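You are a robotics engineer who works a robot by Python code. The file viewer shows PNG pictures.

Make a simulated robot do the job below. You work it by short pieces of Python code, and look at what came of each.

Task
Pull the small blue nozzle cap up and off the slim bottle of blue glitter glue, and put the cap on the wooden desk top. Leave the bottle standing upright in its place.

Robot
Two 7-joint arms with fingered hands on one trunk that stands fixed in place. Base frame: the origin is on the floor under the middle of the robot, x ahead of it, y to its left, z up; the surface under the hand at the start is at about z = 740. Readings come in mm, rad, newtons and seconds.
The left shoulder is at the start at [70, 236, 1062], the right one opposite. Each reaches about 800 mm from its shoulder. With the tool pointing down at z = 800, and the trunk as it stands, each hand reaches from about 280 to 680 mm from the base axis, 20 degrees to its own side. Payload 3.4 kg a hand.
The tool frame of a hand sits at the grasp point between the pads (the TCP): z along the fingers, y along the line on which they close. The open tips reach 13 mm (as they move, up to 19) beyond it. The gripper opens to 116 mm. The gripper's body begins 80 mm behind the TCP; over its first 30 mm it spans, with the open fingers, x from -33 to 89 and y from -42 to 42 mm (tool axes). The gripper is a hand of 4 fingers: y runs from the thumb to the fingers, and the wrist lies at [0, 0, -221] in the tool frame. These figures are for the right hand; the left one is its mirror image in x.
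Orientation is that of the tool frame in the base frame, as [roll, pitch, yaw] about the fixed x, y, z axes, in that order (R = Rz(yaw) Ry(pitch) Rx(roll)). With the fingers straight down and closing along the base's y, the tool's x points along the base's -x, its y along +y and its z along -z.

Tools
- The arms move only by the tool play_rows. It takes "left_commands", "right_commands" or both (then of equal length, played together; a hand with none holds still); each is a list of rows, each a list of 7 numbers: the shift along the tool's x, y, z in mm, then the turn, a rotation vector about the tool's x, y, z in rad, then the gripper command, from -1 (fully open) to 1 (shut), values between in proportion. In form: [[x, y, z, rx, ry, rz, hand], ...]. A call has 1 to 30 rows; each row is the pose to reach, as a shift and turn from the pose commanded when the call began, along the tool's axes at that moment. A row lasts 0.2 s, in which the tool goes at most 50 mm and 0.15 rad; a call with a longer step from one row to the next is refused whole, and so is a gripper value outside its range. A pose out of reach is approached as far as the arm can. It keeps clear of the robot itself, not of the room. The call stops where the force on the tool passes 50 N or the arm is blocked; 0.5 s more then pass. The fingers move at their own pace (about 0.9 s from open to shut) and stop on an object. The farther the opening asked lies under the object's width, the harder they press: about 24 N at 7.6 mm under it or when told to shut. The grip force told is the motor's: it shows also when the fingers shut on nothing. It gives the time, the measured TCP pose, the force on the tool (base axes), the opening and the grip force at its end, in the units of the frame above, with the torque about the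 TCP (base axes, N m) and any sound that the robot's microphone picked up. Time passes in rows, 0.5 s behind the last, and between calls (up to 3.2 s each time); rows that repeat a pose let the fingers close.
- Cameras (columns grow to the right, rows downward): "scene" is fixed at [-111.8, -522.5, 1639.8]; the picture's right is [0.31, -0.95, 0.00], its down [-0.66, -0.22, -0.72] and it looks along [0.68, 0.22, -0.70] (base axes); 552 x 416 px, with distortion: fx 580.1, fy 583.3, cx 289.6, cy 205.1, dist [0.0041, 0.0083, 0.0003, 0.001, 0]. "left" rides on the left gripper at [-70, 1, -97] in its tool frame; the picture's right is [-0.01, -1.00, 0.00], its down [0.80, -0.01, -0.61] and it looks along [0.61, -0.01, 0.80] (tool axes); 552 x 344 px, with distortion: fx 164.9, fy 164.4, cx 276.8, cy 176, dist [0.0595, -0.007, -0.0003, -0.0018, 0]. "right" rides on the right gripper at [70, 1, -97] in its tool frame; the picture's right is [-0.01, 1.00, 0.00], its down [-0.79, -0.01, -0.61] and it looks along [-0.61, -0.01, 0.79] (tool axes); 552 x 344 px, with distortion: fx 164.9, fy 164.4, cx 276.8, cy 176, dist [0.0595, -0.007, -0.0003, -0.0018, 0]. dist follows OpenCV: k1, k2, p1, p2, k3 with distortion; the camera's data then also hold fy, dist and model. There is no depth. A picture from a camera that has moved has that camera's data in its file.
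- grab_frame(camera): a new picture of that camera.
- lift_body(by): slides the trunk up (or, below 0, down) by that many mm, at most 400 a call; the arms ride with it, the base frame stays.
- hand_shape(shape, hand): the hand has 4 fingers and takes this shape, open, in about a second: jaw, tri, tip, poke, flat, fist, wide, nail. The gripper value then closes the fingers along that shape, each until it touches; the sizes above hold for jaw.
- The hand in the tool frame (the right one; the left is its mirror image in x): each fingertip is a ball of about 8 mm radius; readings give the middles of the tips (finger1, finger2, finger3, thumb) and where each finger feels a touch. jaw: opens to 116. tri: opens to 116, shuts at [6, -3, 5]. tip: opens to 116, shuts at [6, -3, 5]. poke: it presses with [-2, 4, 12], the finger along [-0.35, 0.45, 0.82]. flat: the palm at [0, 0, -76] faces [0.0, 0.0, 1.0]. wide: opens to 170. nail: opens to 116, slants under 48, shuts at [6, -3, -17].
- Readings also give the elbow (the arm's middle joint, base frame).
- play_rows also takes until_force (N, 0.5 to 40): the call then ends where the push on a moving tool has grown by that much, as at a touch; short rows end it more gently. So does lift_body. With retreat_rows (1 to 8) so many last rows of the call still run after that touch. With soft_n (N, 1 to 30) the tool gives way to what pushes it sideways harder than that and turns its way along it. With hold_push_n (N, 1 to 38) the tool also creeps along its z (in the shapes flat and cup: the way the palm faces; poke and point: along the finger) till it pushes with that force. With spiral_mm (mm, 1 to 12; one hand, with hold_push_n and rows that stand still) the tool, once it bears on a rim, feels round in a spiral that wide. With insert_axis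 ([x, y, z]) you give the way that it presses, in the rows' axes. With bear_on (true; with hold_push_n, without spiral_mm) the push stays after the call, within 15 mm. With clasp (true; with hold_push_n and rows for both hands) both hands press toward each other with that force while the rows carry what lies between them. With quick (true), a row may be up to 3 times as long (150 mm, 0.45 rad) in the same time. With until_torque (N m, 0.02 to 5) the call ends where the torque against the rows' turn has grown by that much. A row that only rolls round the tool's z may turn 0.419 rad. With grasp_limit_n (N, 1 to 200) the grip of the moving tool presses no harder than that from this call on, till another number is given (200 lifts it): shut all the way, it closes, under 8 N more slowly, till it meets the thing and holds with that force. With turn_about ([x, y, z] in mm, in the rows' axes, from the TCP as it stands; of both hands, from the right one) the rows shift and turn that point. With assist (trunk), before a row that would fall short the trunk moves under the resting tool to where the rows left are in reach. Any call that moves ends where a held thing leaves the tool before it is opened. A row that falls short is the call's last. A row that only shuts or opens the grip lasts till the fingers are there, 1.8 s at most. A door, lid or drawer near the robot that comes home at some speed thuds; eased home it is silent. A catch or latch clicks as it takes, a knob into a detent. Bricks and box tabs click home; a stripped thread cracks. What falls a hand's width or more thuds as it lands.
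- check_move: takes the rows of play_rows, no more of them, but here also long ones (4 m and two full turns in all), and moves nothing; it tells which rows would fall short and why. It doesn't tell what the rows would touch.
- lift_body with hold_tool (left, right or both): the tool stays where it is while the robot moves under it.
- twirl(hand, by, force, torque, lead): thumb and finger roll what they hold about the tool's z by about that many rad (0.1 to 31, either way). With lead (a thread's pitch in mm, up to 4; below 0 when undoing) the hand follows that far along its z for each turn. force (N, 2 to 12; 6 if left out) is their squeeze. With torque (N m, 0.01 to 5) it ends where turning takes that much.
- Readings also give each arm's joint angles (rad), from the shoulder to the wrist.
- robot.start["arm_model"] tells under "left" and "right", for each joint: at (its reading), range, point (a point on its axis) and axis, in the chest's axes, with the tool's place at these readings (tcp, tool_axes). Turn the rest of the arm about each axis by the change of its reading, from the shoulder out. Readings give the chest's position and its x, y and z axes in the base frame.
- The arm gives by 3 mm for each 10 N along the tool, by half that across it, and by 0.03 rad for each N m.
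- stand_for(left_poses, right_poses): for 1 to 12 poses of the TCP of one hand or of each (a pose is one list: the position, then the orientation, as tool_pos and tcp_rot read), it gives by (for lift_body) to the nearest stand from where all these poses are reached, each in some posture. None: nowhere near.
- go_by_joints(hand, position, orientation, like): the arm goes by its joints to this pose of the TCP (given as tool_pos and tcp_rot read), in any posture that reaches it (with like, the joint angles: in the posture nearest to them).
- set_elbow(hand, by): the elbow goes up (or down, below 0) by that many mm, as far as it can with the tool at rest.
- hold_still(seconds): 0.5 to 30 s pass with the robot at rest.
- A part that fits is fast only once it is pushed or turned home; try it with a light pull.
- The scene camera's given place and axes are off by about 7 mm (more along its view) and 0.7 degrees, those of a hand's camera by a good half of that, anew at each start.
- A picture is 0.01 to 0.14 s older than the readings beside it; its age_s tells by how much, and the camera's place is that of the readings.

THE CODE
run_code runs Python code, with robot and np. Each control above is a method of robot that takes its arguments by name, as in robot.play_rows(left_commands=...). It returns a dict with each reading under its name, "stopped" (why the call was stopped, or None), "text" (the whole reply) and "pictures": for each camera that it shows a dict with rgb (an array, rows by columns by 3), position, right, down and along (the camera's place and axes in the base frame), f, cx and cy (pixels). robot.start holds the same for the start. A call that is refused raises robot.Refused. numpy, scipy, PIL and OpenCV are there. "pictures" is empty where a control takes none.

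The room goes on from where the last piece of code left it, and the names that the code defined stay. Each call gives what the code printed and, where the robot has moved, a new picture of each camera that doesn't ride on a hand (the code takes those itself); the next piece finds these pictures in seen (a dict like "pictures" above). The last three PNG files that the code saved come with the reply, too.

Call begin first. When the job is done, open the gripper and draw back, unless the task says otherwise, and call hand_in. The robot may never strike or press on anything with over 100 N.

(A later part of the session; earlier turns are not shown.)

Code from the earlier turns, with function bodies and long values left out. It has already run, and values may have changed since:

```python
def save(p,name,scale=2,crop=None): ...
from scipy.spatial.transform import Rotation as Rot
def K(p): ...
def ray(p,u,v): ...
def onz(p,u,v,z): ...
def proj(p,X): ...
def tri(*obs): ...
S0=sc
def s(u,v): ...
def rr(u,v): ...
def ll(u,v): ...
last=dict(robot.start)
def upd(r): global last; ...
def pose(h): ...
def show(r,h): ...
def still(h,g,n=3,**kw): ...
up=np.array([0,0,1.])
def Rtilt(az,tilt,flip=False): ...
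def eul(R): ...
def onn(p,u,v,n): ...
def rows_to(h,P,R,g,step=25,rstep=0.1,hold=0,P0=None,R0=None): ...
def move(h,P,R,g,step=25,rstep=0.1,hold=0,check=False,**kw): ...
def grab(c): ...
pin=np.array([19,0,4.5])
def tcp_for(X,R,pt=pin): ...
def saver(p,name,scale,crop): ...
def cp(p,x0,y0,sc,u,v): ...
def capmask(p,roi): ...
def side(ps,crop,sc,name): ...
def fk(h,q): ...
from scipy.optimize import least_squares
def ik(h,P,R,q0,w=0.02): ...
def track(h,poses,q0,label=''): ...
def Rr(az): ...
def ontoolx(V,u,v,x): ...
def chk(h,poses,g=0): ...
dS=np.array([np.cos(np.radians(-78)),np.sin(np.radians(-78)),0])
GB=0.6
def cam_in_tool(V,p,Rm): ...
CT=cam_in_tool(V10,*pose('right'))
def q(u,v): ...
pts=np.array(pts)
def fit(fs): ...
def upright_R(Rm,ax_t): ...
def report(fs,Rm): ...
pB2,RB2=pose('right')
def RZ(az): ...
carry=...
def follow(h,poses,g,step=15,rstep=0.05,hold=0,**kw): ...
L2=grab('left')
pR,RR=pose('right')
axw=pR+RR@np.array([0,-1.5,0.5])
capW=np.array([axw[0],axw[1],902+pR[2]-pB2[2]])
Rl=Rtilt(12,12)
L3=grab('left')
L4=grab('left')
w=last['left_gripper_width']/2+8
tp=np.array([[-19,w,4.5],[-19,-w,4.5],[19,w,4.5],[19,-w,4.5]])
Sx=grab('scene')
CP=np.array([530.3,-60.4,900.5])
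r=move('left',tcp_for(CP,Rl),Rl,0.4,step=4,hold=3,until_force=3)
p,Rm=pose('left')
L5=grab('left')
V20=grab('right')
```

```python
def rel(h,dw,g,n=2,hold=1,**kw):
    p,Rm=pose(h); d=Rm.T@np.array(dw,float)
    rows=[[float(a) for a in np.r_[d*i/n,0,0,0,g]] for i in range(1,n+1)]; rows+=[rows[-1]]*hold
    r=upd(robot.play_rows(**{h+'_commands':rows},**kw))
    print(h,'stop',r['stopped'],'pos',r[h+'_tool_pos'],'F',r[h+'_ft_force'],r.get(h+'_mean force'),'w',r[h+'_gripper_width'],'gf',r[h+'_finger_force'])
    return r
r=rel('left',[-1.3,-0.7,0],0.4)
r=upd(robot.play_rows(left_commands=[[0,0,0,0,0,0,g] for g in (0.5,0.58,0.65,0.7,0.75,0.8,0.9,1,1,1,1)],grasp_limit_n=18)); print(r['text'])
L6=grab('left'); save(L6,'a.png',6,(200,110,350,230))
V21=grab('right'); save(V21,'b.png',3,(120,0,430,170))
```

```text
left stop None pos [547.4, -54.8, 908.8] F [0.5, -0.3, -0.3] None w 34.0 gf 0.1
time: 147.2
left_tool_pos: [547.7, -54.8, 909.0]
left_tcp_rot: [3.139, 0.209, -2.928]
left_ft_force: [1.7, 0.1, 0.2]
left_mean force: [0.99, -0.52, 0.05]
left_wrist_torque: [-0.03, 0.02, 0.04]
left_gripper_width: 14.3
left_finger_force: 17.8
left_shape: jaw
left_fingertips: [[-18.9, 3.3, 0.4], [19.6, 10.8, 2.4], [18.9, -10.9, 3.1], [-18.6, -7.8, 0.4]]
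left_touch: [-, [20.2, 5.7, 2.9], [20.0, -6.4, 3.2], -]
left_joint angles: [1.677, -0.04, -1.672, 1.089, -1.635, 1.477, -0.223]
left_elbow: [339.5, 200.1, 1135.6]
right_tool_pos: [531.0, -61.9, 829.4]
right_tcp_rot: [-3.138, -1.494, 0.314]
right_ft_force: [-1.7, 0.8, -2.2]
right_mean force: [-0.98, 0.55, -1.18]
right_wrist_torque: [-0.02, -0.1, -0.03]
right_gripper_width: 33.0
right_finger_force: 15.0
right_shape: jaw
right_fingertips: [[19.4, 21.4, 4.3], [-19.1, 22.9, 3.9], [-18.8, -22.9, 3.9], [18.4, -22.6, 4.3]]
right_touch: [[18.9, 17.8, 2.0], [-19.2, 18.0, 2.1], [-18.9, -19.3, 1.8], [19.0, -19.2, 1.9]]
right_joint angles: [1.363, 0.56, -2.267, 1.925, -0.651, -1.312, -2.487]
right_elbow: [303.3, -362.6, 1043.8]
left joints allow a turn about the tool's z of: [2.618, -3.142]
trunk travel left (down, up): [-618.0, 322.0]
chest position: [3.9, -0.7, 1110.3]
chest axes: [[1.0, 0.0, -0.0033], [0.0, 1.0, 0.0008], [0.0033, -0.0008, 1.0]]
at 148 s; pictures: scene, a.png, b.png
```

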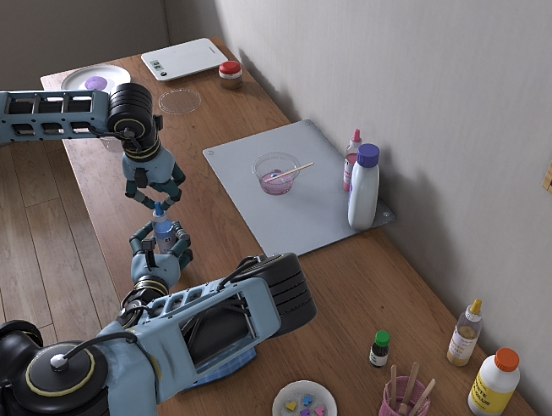

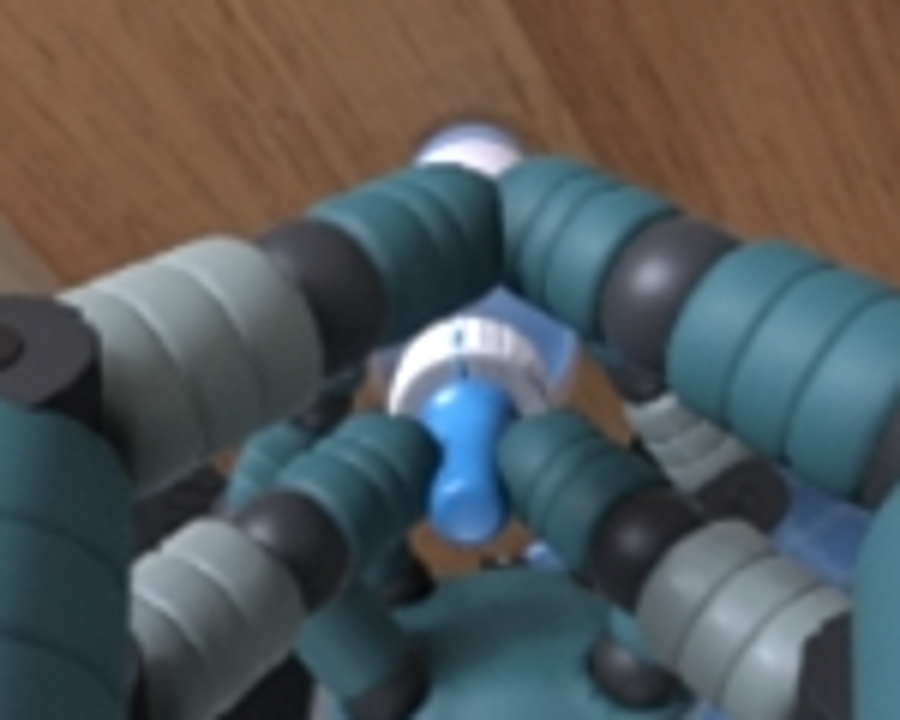

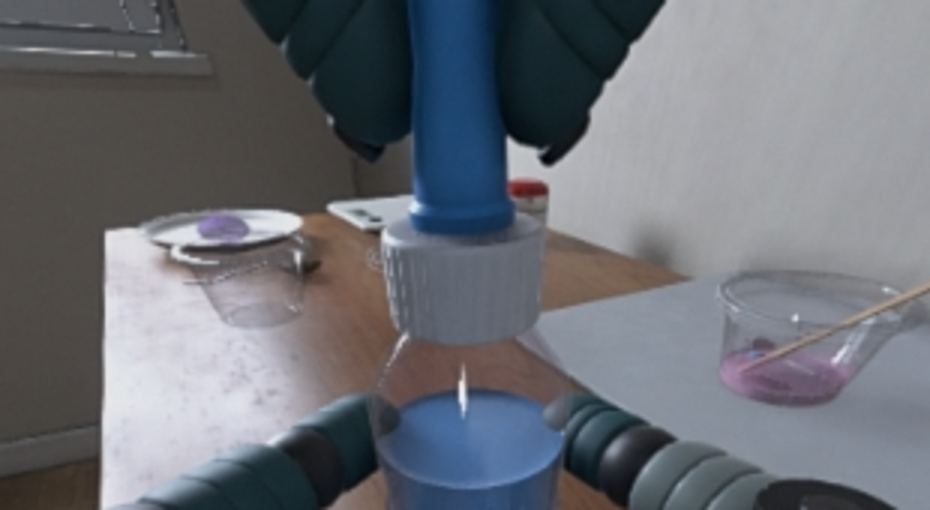

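```python
ims=[V21]
for i in range(3):
    r=rel('left',[0,0,2.0],1,n=3,hold=3)
    print('   right F',r['right_mean force'],r['right_tool_pos'],r.get('left_touch'),[ (k,r[k]) for k in r if 'sound' in k or 'hear' in k])
    ims.append(grab('right'))
    if r['stopped'] or abs(r['left_mean force'][2])>12: break
side(ims,(230,0,325,260),3.5,'a.png')
```

```text
left stop None pos [547.1, -56.2, 910.3] F [1.3, 0.0, -3.6] [0.86, 0.11, -1.96] w 14.2 gf 18.0
   right F [-1.22, -0.05, 1.0] [531.1, -62.1, 829.9] [None, [20.2, 5.8, 3.1], [20.3, -6.8, 3.3], None] []
left stop None pos [547.0, -56.1, 910.9] F [0.9, 0.1, -5.0] [0.74, -0.11, -4.74] w 14.0 gf 17.9
   right F [-0.65, 0.07, 3.59] [530.1, -60.5, 830.2] [None, [19.9, 6.5, 3.4], [20.2, -6.4, 2.7], None] []
left stop None pos [546.4, -55.9, 915.0] F [0.4, 0.5, 0.6] [-0.02, -0.04, 0.13] w 13.9 gf 18.1
   right F [-0.41, 0.08, -1.71] [530.6, -60.6, 828.8] [None, [20.7, 6.7, 3.2], [20.2, -6.1, 2.8], None] [('heard', 'pop')]
at 154 s; pictures: scene, a.png
```

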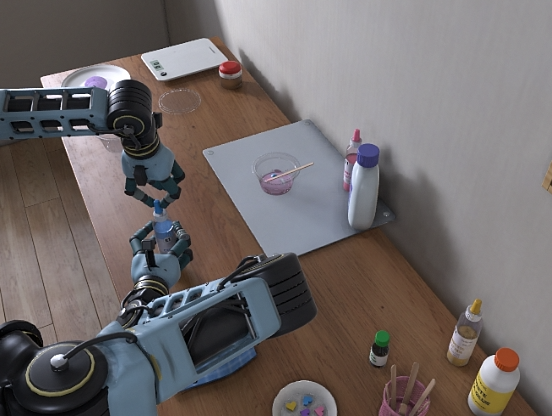

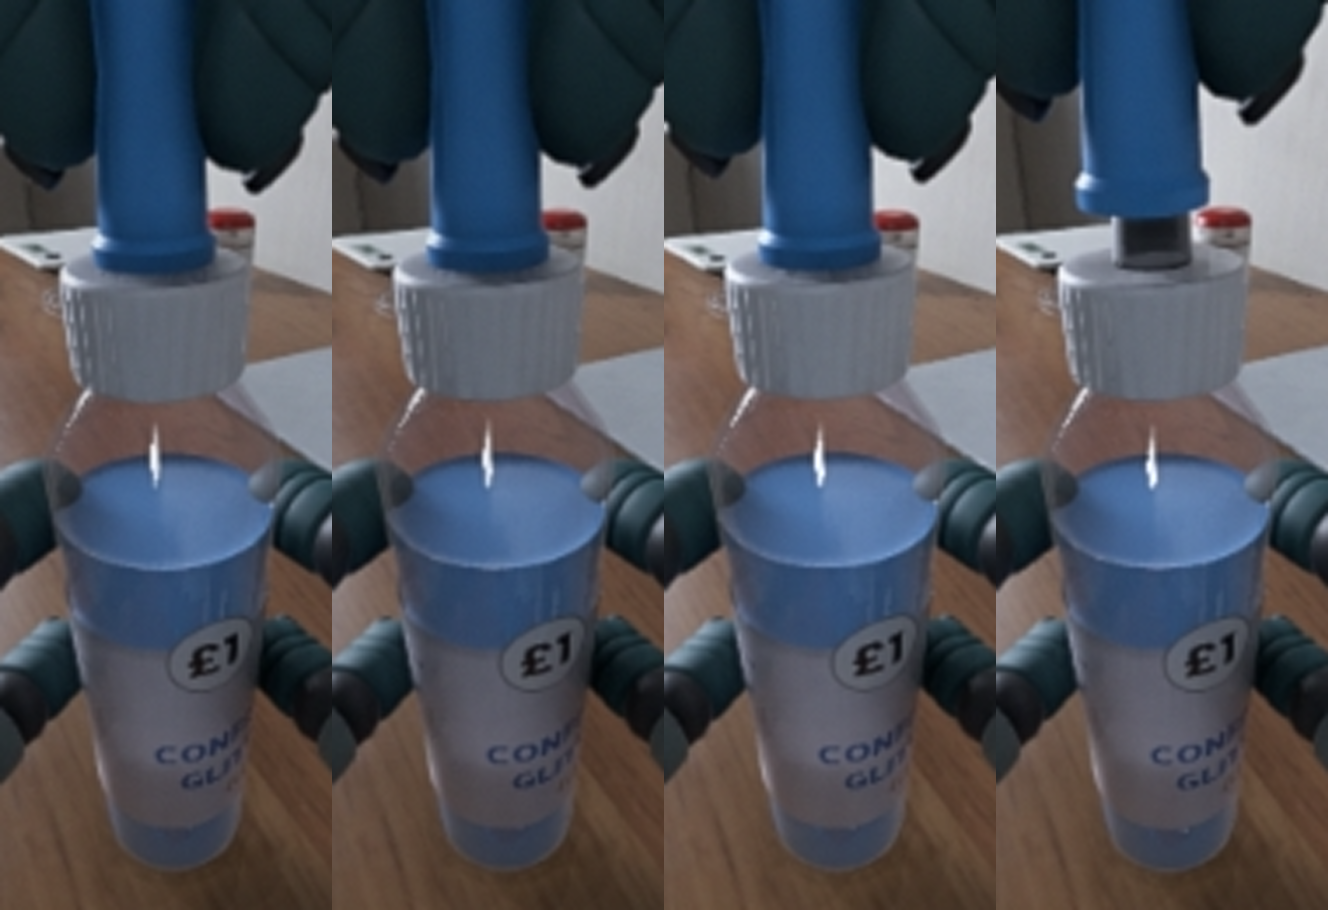

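```python
r=rel('left',[0,0,24],1,n=12,hold=2); print(r.get('heard'),r['left_touch'])
Va=grab('right')
r=rel('left',[0,0,36],1,n=6,hold=2); print(r.get('heard'),r['left_touch'])
Vb=grab('right'); side([Va,Vb],(200,0,355,260),3.5,'a.png')
L7=grab('left'); side([L6,L7],(220,130,335,230),6,'b.png')
save(grab('scene'),'c.png',7,(100,140,220,270))
```

```text
left stop None pos [547.9, -55.2, 939.7] F [-0.1, -0.4, 0.6] [0.13, 0.31, 0.14] w 13.9 gf 18.4
None [None, [20.9, 5.9, 2.5], [20.6, -5.7, 3.4], None]
left stop None pos [547.2, -55.1, 976.2] F [-0.2, -0.6, -0.3] [-0.02, -0.04, 0.36] w 13.9 gf 17.7
None [None, [21.4, 5.3, 3.1], [19.7, -6.6, 3.1], None]
at 163 s; pictures: scene, a.png, b.png, c.png
```

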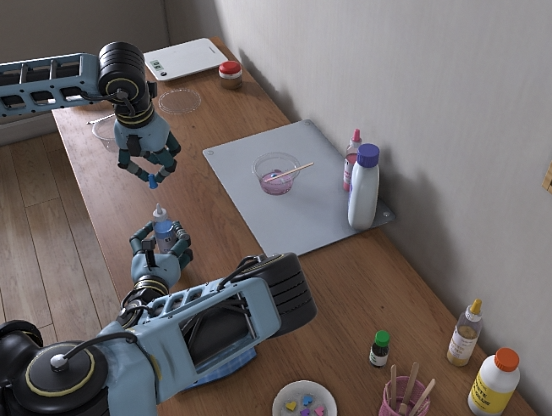

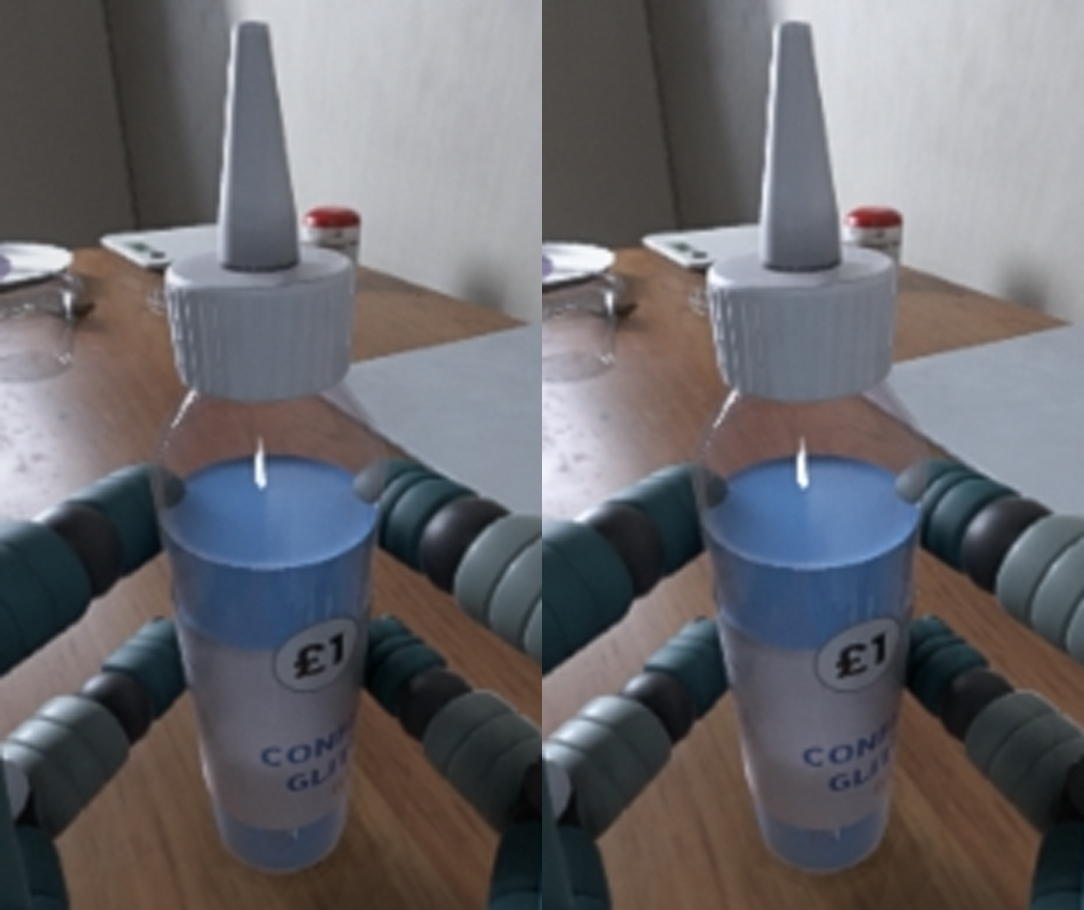

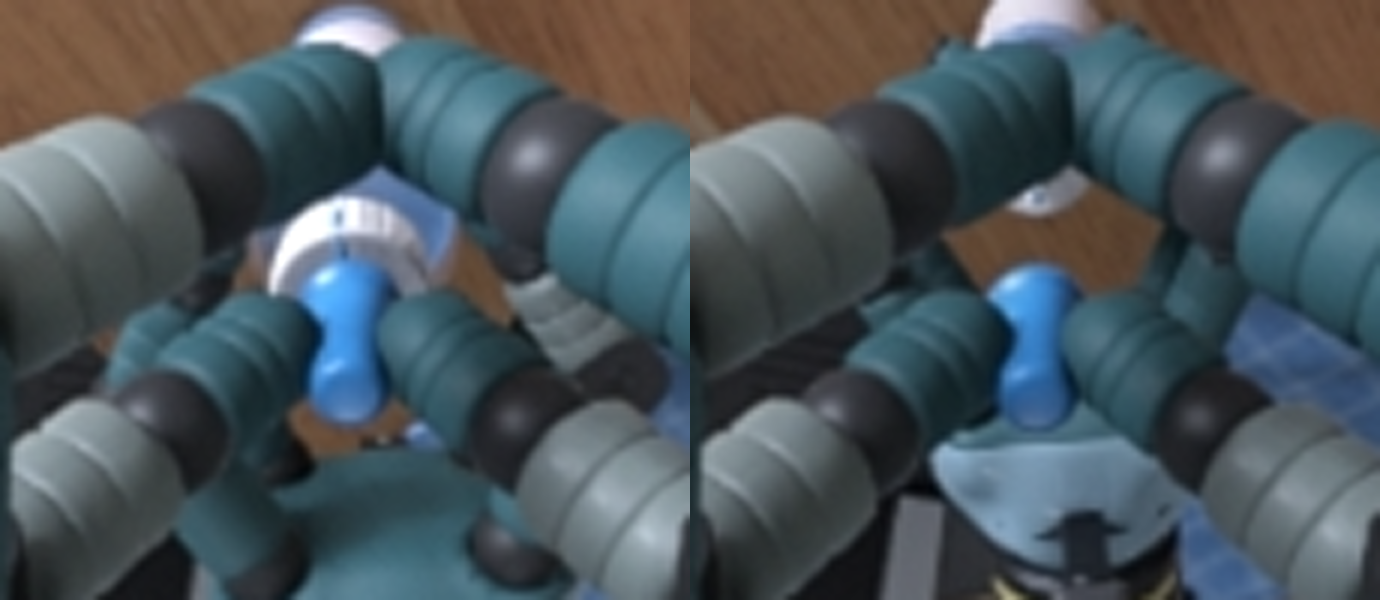

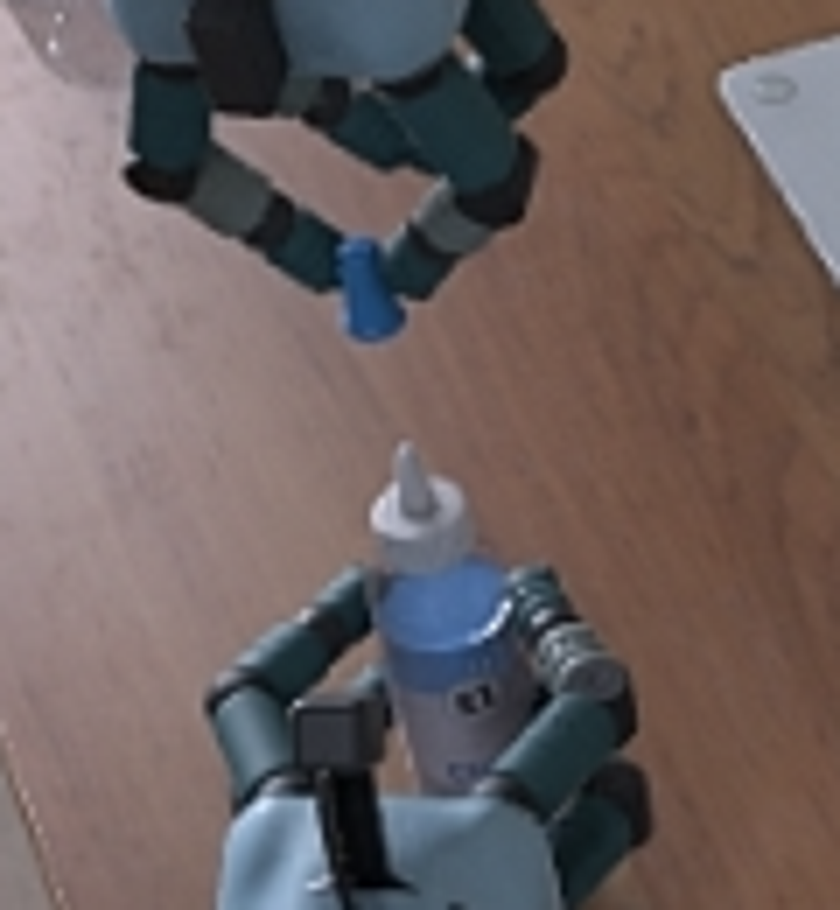

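```python
pL,RLc=pose('left')
SP=np.array([592,32,0.])
chk('left',[(tcp_for(SP+up*965,RLc),RLc),(tcp_for(SP+up*750,RLc),RLc)],1)
r=follow('left',[(tcp_for(SP+up*965,RLc),RLc),(tcp_for(SP+up*860,RLc),RLc)],1,step=11,hold=2)
Vc=grab('right'); save(Vc,'a.png',2.5); print(proj(Vc,SP+up*860)*2.5,proj(Vc,SP+up*755)*2.5)
L8=grab('left'); side([L6,L8],(220,130,335,230),6,'b.png')
```

```text
every row is in reach
left fingertips at the last pose, as now bent (base frame): [[628.0, 41.0, 761.0], [590.0, 40.0, 750.0], [595.0, 20.0, 750.0], [630.0, 30.0, 760.0]]
left stop None pos [609.2  35.  866.5] err [-0.045 -0.733 -1.862] rerr [0. 0. 0.] F [-0.2, 0.8, 0.5] w 13.8 gf 18.3 elbow [344.1, 236.8, 1110.7] q [1.588, 0.113, -1.7, 0.993, -1.677, 1.377, -0.456]
[[511.73  224.798]] [[570.268 430.302]]
at 171 s; pictures: scene, a.png, b.png
```

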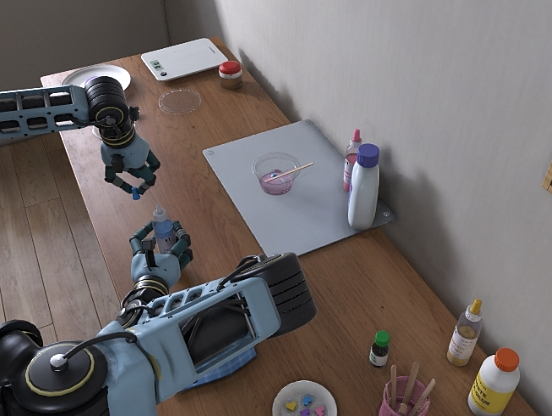

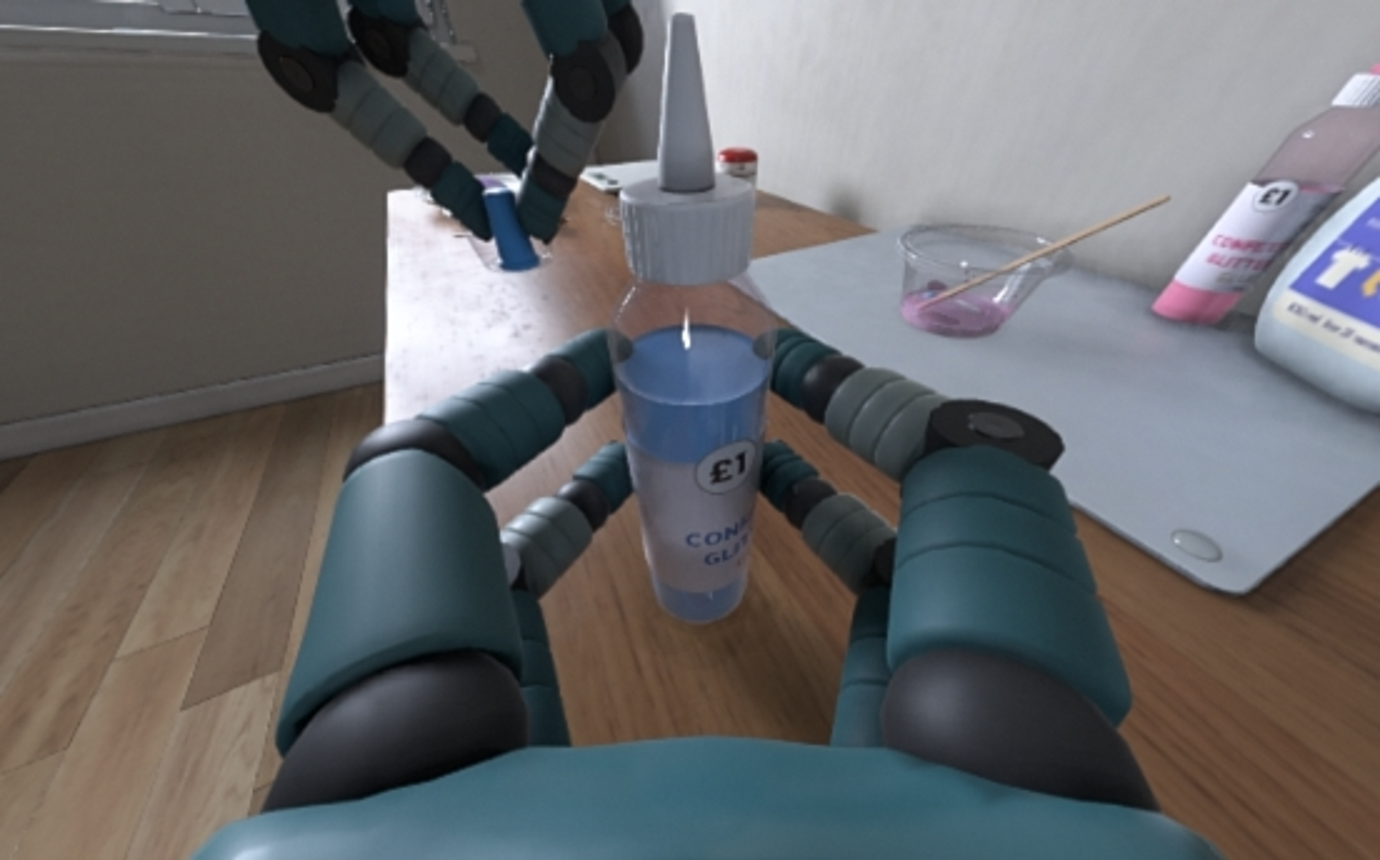

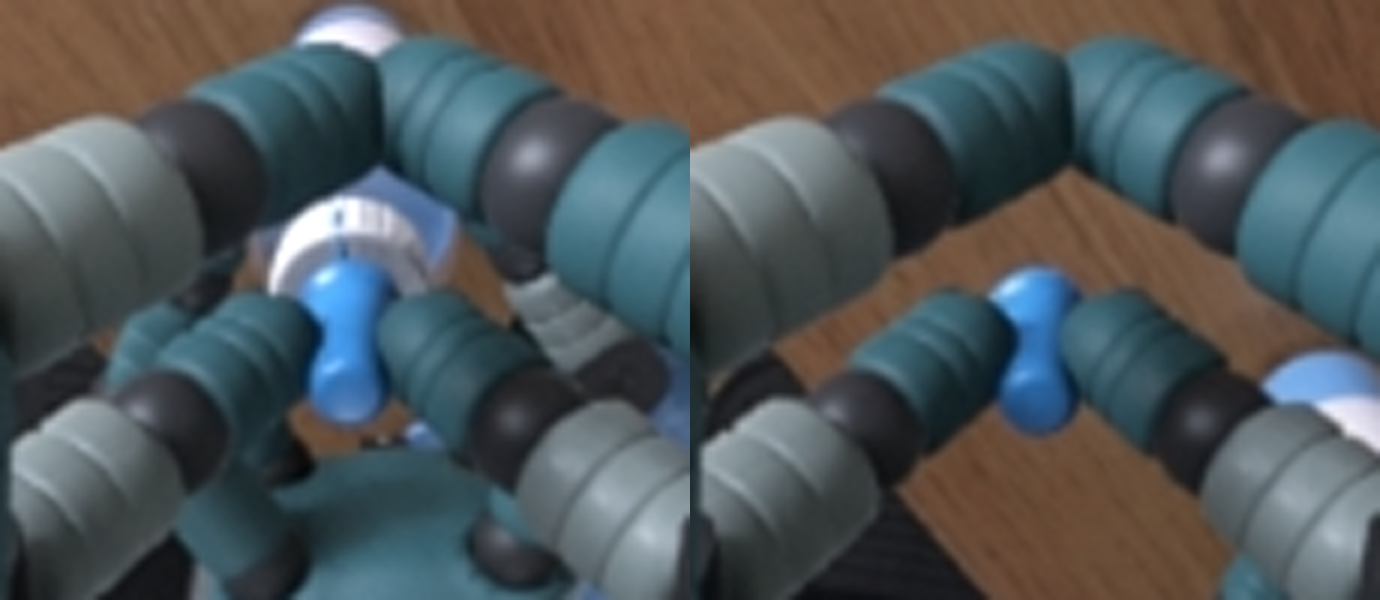

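```python
r=move('left',tcp_for(SP+up*764,RLc),RLc,1,step=12,hold=1)
L9=grab('left')
r=rel('left',[0,0,-18],1,n=15,hold=0,until_force=2.0)
p,Rm=pose('left'); print('pinch',p+Rm@pin,r['left_touch'])
r=upd(robot.hold_still(seconds=0.5)); print(r['left_mean force'])
L10=grab('left'); side([L9,L10],(220,130,335,230),6,'b.png')
save(grab('scene'),'c.png',8,(100,160,200,260))
```

```text
left stop None pos [609.8  37.5 771. ] err [ 0.555  1.767 -1.362] rerr [0. 0. 0.] F [-0.3, 0.5, 0.4] None w 13.6 gf 17.7 elbow [341.3, 222.9, 1065.2]
   left_touch [None, [21.0, 5.0, 3.2], [20.2, -4.7, 3.1], None]
   right_touch [[17.9, 17.2, 1.7], [-19.1, 18.1, 1.6], [-18.4, -18.9, 2.7], [19.2, -17.9, 2.3]]
left stop stopped in row 11 (left hand): the force on the tool changed by as much as was asked; the commanded pose now lies on the row's line, as far along as the tool got pos [610.0, 34.1, 763.1] F [0.4, -0.2, 0.4] None w 13.6 gf 17.5
pinch [592.739  30.363 754.773] [None, [21.1, 4.8, 2.1], [19.7, -4.9, 2.9], None]
[0.12, -0.31, 0.64]
at 180 s; pictures: scene, b.png, c.png
```

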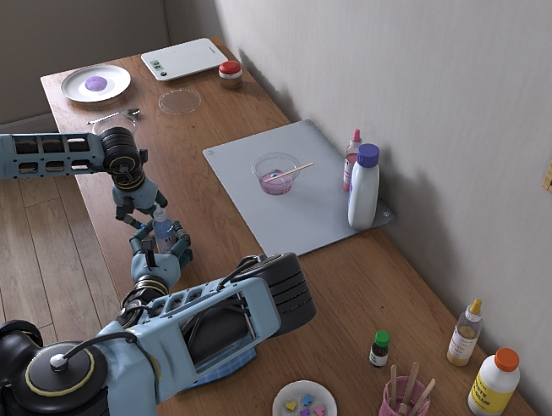

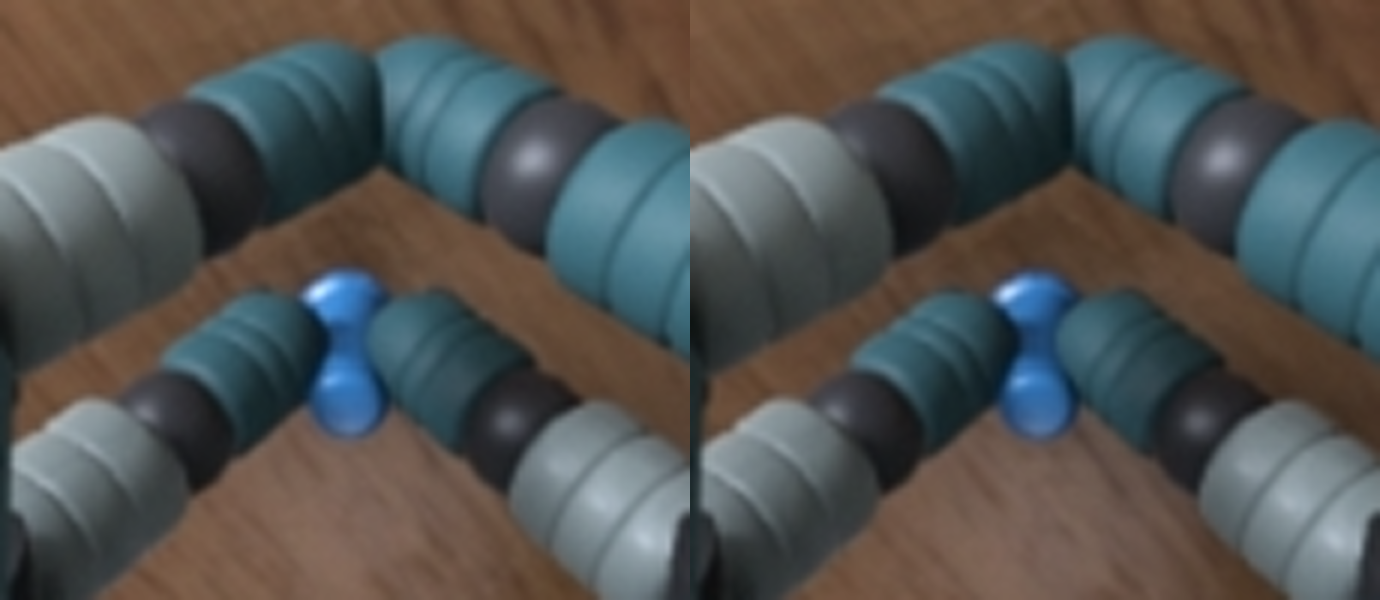

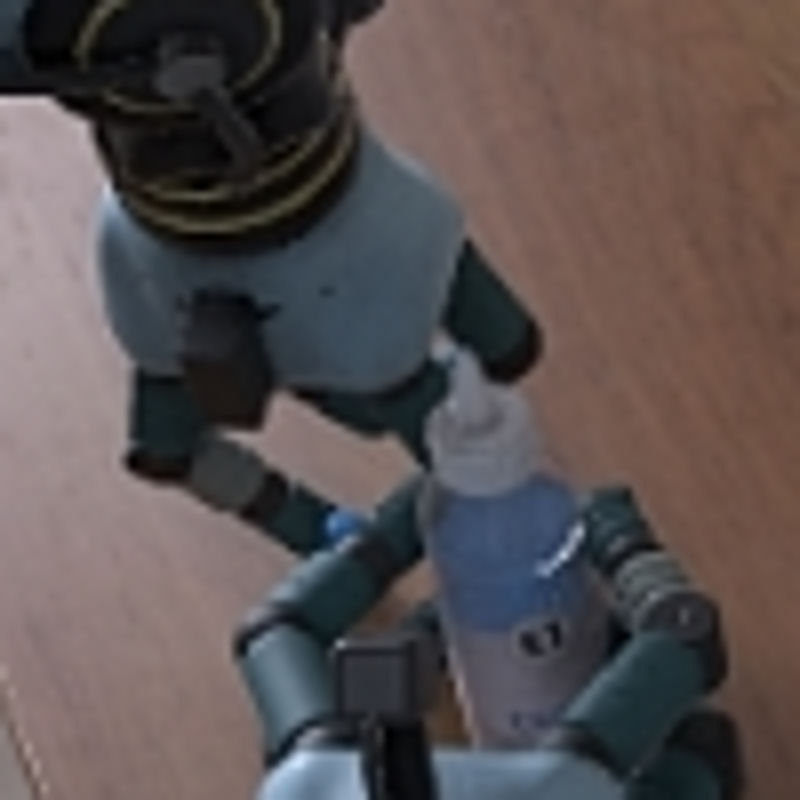

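```python
r=upd(robot.play_rows(left_commands=[[0,0,0,0,0,0,g] for g in (0.86,0.80,0.74,0.68,0.62,0.54,0.45,0.35,0.35,0.35)])); print(r['left_gripper_width'],r['left_mean force'],r.get('heard'))
L11=grab('left')
r=rel('left',[0,0,45],0.35,n=9,hold=2)
L12=grab('left'); side([L11,L12],(220,110,335,230),6,'b.png')
```

```text
37.8 [-0.07, 0.01, 0.35] None
left stop None pos [610.5, 35.6, 807.3] F [-0.7, -0.2, -0.7] [-0.43, -0.15, -0.08] w 37.9 gf 0.1
at 191 s; pictures: scene, b.png
```

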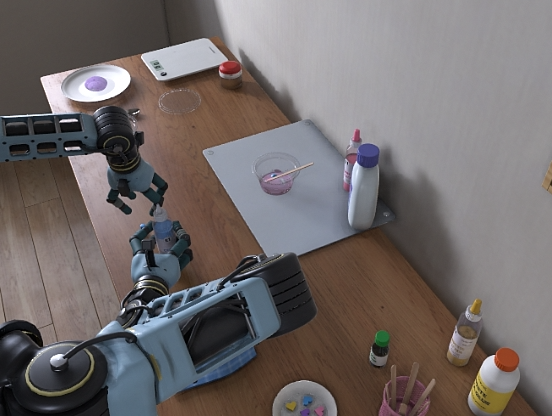

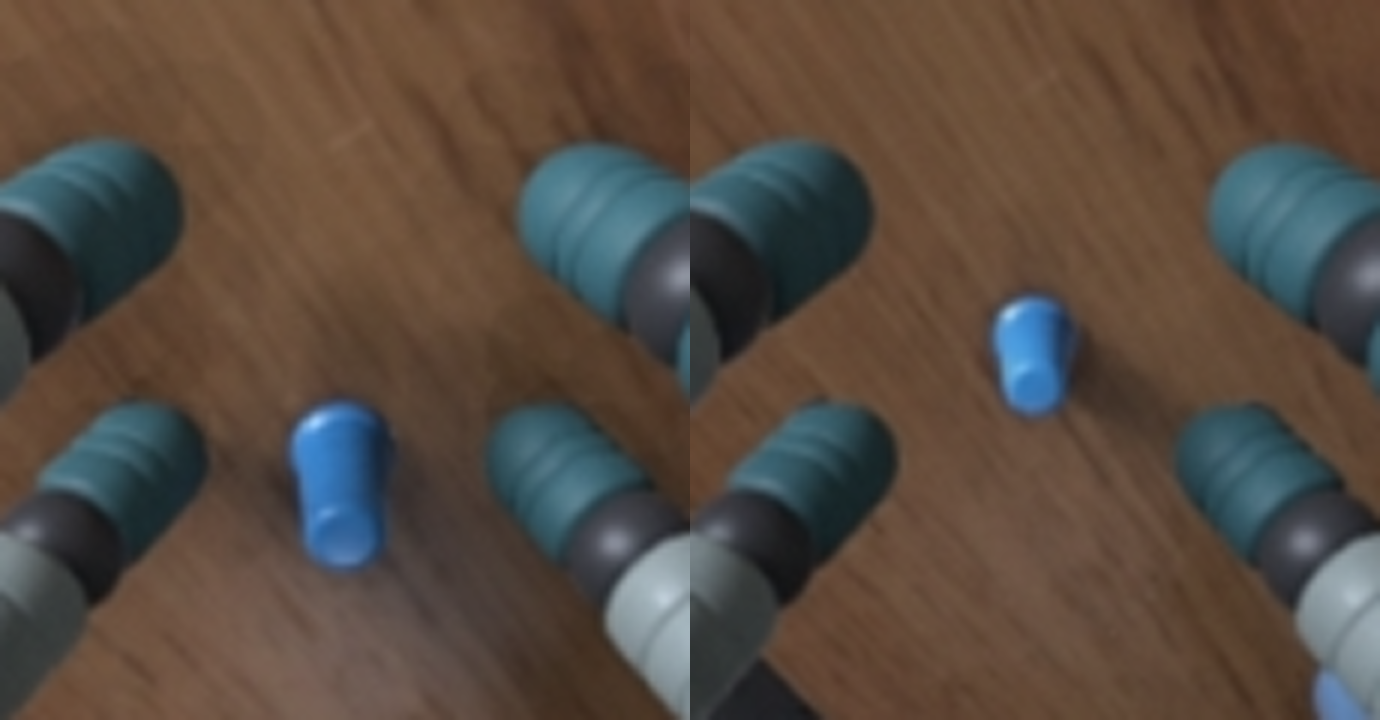

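```python
pL,RLc=pose('left')
r=follow('left',[(pL+np.array([-5,15,110]),RLc),(np.array([540,110,1060.]),RLc)],0.35,step=18,hold=1)
back=[(np.array([530,-60,880.]),RZ(18))]+carry[4:1:-1]
chk('right',back+carry[1::-1]+[(pB2,RB2)],GB)
r=follow('right',back[:3],GB,step=13,hold=1)
Vd=grab('right'); side([Vb,Vd],(220,0,340,260),3.5,'a.png')
```

```text
left stop None pos [ 540.2  112.3 1058. ] err [ 0.2  2.3 -2. ] rerr [-0.002 -0.    -0.   ] F [-0.1, -0.6, 0.6] w 37.9 gf 0.0 elbow [309.9, 336.8, 1199.7] q [1.909, 0.475, -1.517, 1.442, -1.494, 1.735, -0.389]
every row is in reach
right fingertips at the last pose, as now bent (base frame): [[528.0, -583.0, 838.0], [526.0, -580.0, 800.0], [571.0, -570.0, 801.0], [571.0, -573.0, 838.0]]
right stop None pos [ 569.6 -281.3  889. ] err [-0.4 -1.3 -1. ] rerr [0.002 0.003 0.006] F [0.6, -0.5, -0.9] w 32.3 gf 14.8 elbow [257.0, -435.6, 1077.6] q [1.496, 0.901, -2.175, 2.03, -0.298, -1.552, -2.576]
at 201 s; pictures: scene, a.png
```

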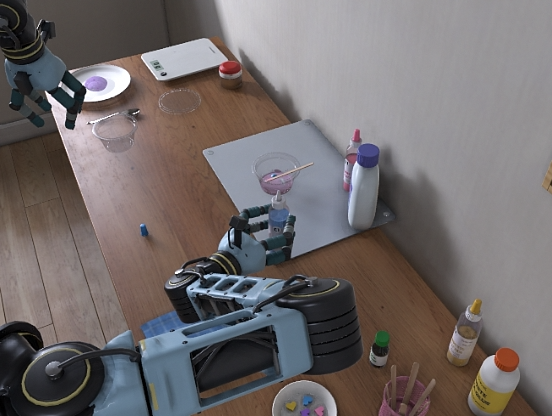

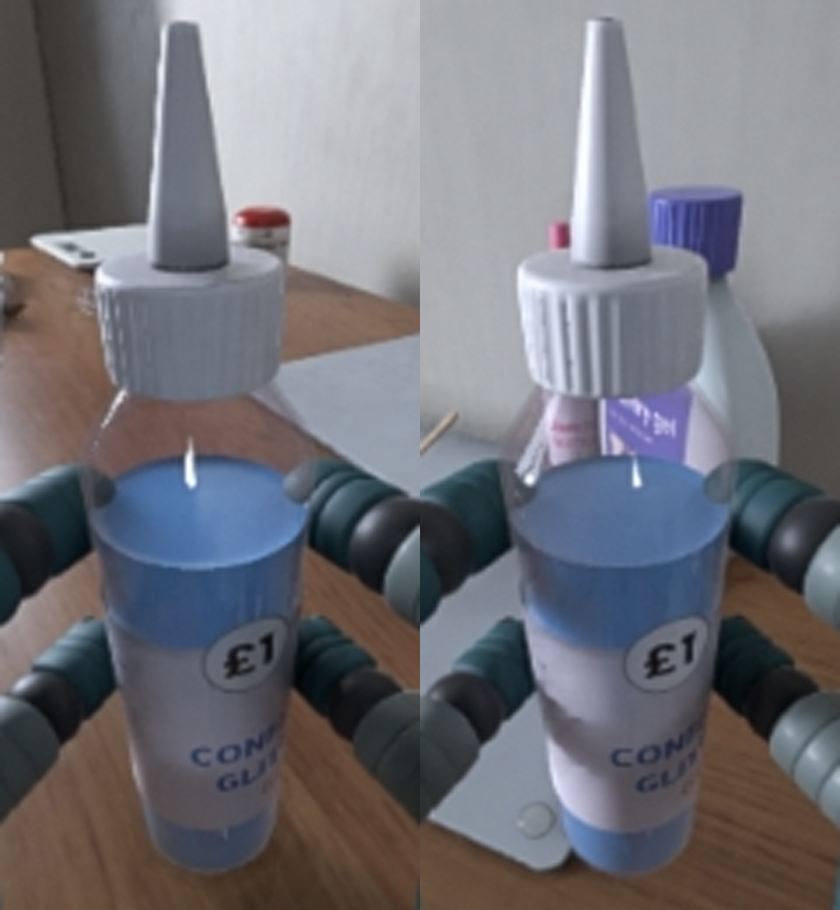

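```python
pts_all=pts.copy()
def fit3(fs,P3,c0):
    def f(x):
        Y=(P3-c0)@Rot.from_rotvec([0,x[0],0]).as_matrix().T+c0+np.array([x[1],0,x[2]])
        return np.r_[proj(CT,Y)[:,1]-[q(*a)[1] for a in fs],0.5*x[1:]]
    s_=least_squares(f,[0,0,0]);return s_.x,s_.fun
c16=np.array([0,-0.5,0.5]); a16=RB2.T@up; fr16=RB2.T@(-dS)
P3=[]
for (u,v),ra in zip([(197,402),(248,655),(210,863)],[12,18.5,17.5]):
    o,d=ray(CT,*q(u,v)); X=o+d*(ra-(o-c16)@fr16)/(d@fr16); X[1]=0; P3.append(X)
x,res=fit3([(195,398),(247,662),(210,873)],np.array(P3),c16); print(np.degrees(x[0]),x[1:],res)
a_now=Rot.from_rotvec([0,x[0],0]).as_matrix()@a16; c_now=c16+np.array([x[1],0,x[2]])
RF=upright_R(RB2,a_now); print('hand pitch',np.degrees(np.arcsin(RF[2,2])))
PF=tcp_for([546.6,-574.3,pB2[2]],RF,c_now); print(PF,pB2)
r=follow('right',[carry[2],carry[1],(PF+up*65,RF)],GB,step=12,hold=1)
r=move('right',PF+up*10,RF,GB,step=6,hold=2,until_force=3)
Ve=grab('right'); save(Ve,'a.png',2)
save(grab('scene'),'b.png',4,(260,200,510,400))
```

```text
-1.017584862245479 [ 0.358 -1.814] [ 0.477 -0.849  0.125  0.179 -0.907]
hand pitch -3.4263964500823882
[ 546.384 -575.666  818.761] [ 546.3 -572.6  819.2]
right stop None pos [ 547.1 -574.5  886.3] err [0.716 1.166 2.539] rerr [-0.002 -0.002 -0.005] F [-0.1, -0.3, -1.6] w 32.3 gf 14.7 elbow [252.3, -433.0, 1062.4] q [1.346, 0.911, -1.936, 1.307, 0.164, -1.721, -2.553]
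right stop None pos [ 546.8 -575.2  827.3] err [ 0.416  0.466 -1.461] rerr [-0.003 -0.003 -0.004] F [0.2, -0.6, -1.7] [0.01, 0.09, -1.06] w 32.3 gf 14.9 elbow [263.2, -411.6, 1030.0]
   right_touch [[17.8, 16.0, 1.5], [-18.4, 18.5, 2.4], [-19.1, -20.0, 2.6], [19.2, -18.0, 2.2]]
at 210 s; pictures: scene, a.png, b.png
```

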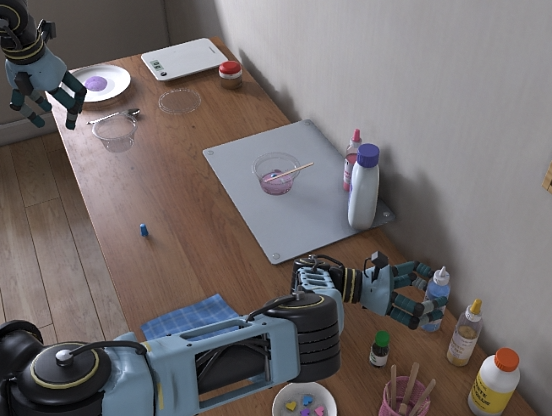

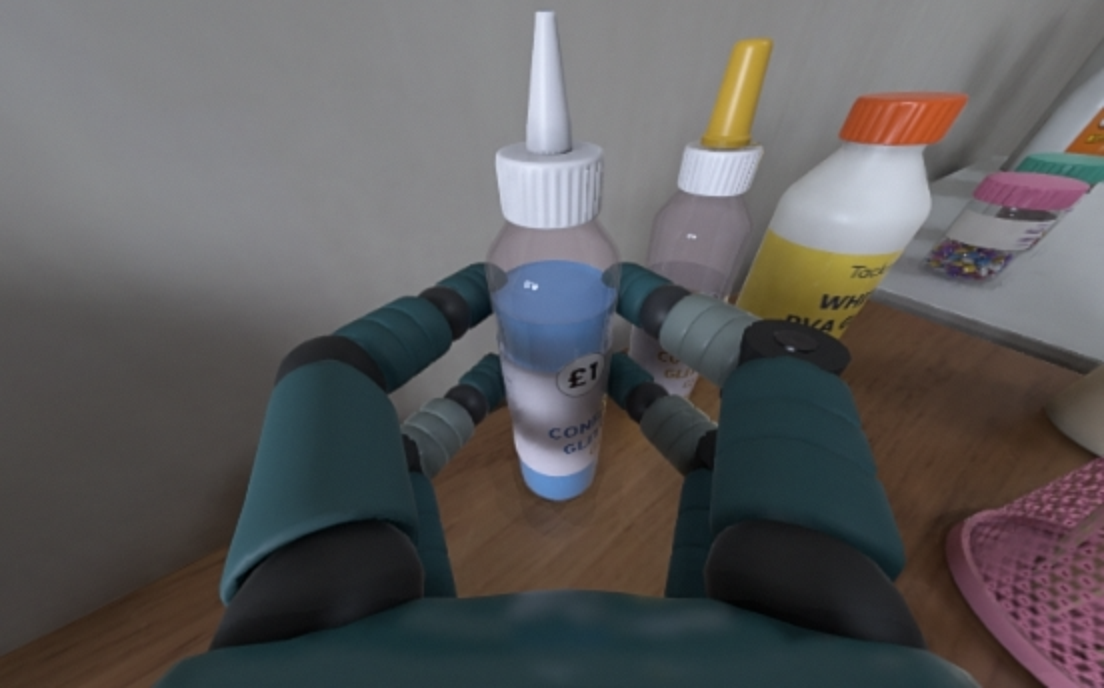

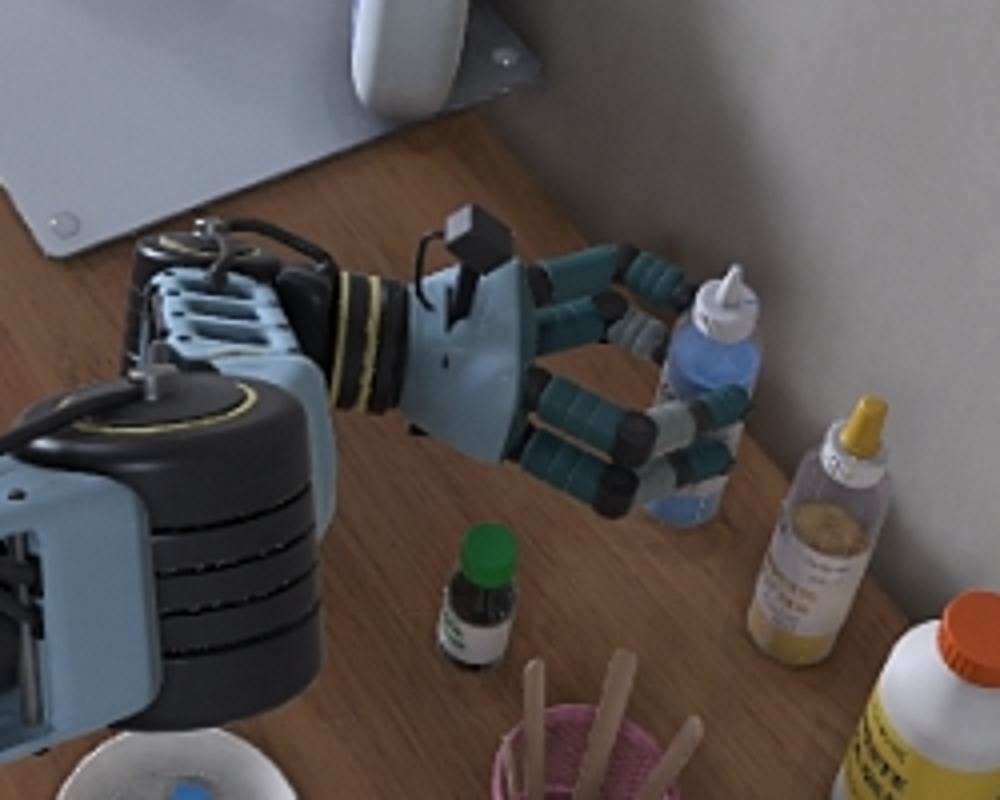

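```python
r=rel('right',[0,0,-13],GB,n=13,hold=0,until_force=2.5)
r=upd(robot.hold_still(seconds=0.7)); print(r['right_mean force'],r['right_tool_pos'])
if r['right_mean force'][2]>-0.5 and r['right_tool_pos'][2]<821:
    r=upd(robot.play_rows(right_commands=[[0,0,0,0,0,0,g] for g in (0.48,0.42,0.36,0.3,0.22,0.12,0.02,-0.05,-0.05,-0.05)])); print(r['right_gripper_width'],r['right_mean force'],r.get('heard'))
Vf=grab('right'); save(Vf,'a.png',2)
```

```text
right stop stopped in row 12 (right hand): the force on the tool changed by as much as was asked; the commanded pose now lies on the row's line, as far along as the tool got pos [545.9, -576.0, 819.1] F [-0.1, -1.0, 2.2] None w 32.3 gf 15.0
[-0.46, -0.5, 1.51] [546.0, -575.9, 819.2]
60.0 [-0.19, -0.15, 0.67] None
at 216 s; pictures: scene, a.png
```

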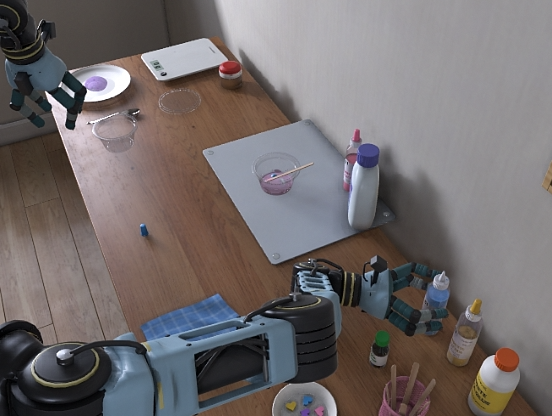

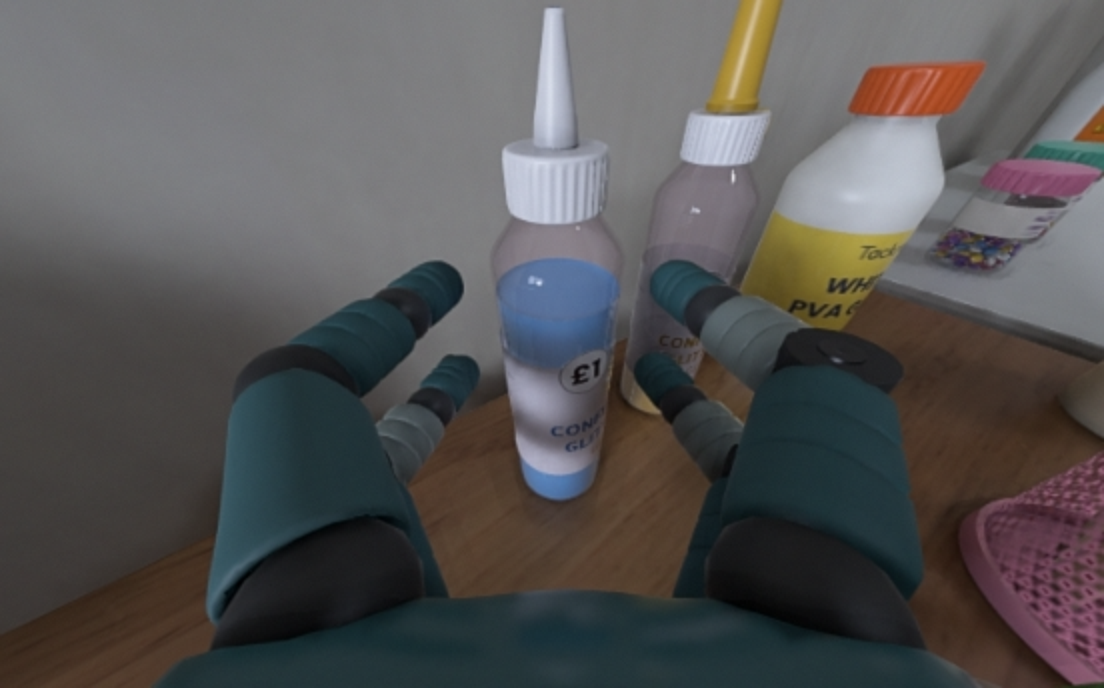

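```python
p,Rm=pose('right')
r=follow('right',[(p+up*35-dS*25,Rm),(p+up*80-dS*75,Rm)],-0.05,step=6,hold=1)
Vg=grab('right')
r=follow('right',[(np.array([545,-400,970.]),Rr(-45))],-0.05,step=14,hold=1)
r=upd(robot.play_rows(left_commands=[[0,0,0,0,0,0,-1]]*5,right_commands=[[0,0,0,0,0,0,-1]]*5))
r=upd(robot.hold_still(seconds=2))
print(r['left_gripper_width'],r['right_gripper_width'],r['left_tool_pos'],r['right_tool_pos'],r.get('heard'))
SF=grab('scene'); side([S0,SF],(355,250,495,400),5,'a.png')
side([S0,SF],(0,0,552,416),1.3,'b.png')
LF=grab('left'); save(LF,'c.png',2)
```

```text
right stop None pos [ 528.8 -501.9  898.6] err [-1.807  0.639 -0.1  ] rerr [0.003 0.001 0.002] F [0.1, -1.0, 0.0] w 60.2 gf 0.0 elbow [260.1, -431.1, 1065.6] q [1.384, 0.883, -1.936, 1.524, 0.195, -1.955, -2.545]
right stop None pos [ 546.5 -399.6  971.2] err [1.5 0.4 1.2] rerr [-0.004 -0.003  0.004] F [0.6, 0.5, -0.1] w 60.2 gf 0.0 elbow [205.2, -477.7, 1108.3] q [1.614, 1.159, -1.895, 2.128, 0.157, -1.689, -2.847]
115.1 115.0 [540.5, 110.2, 1058.4] [546.3, -399.7, 971.4] None
at 228 s; pictures: scene, a.png, b.png, c.png
```

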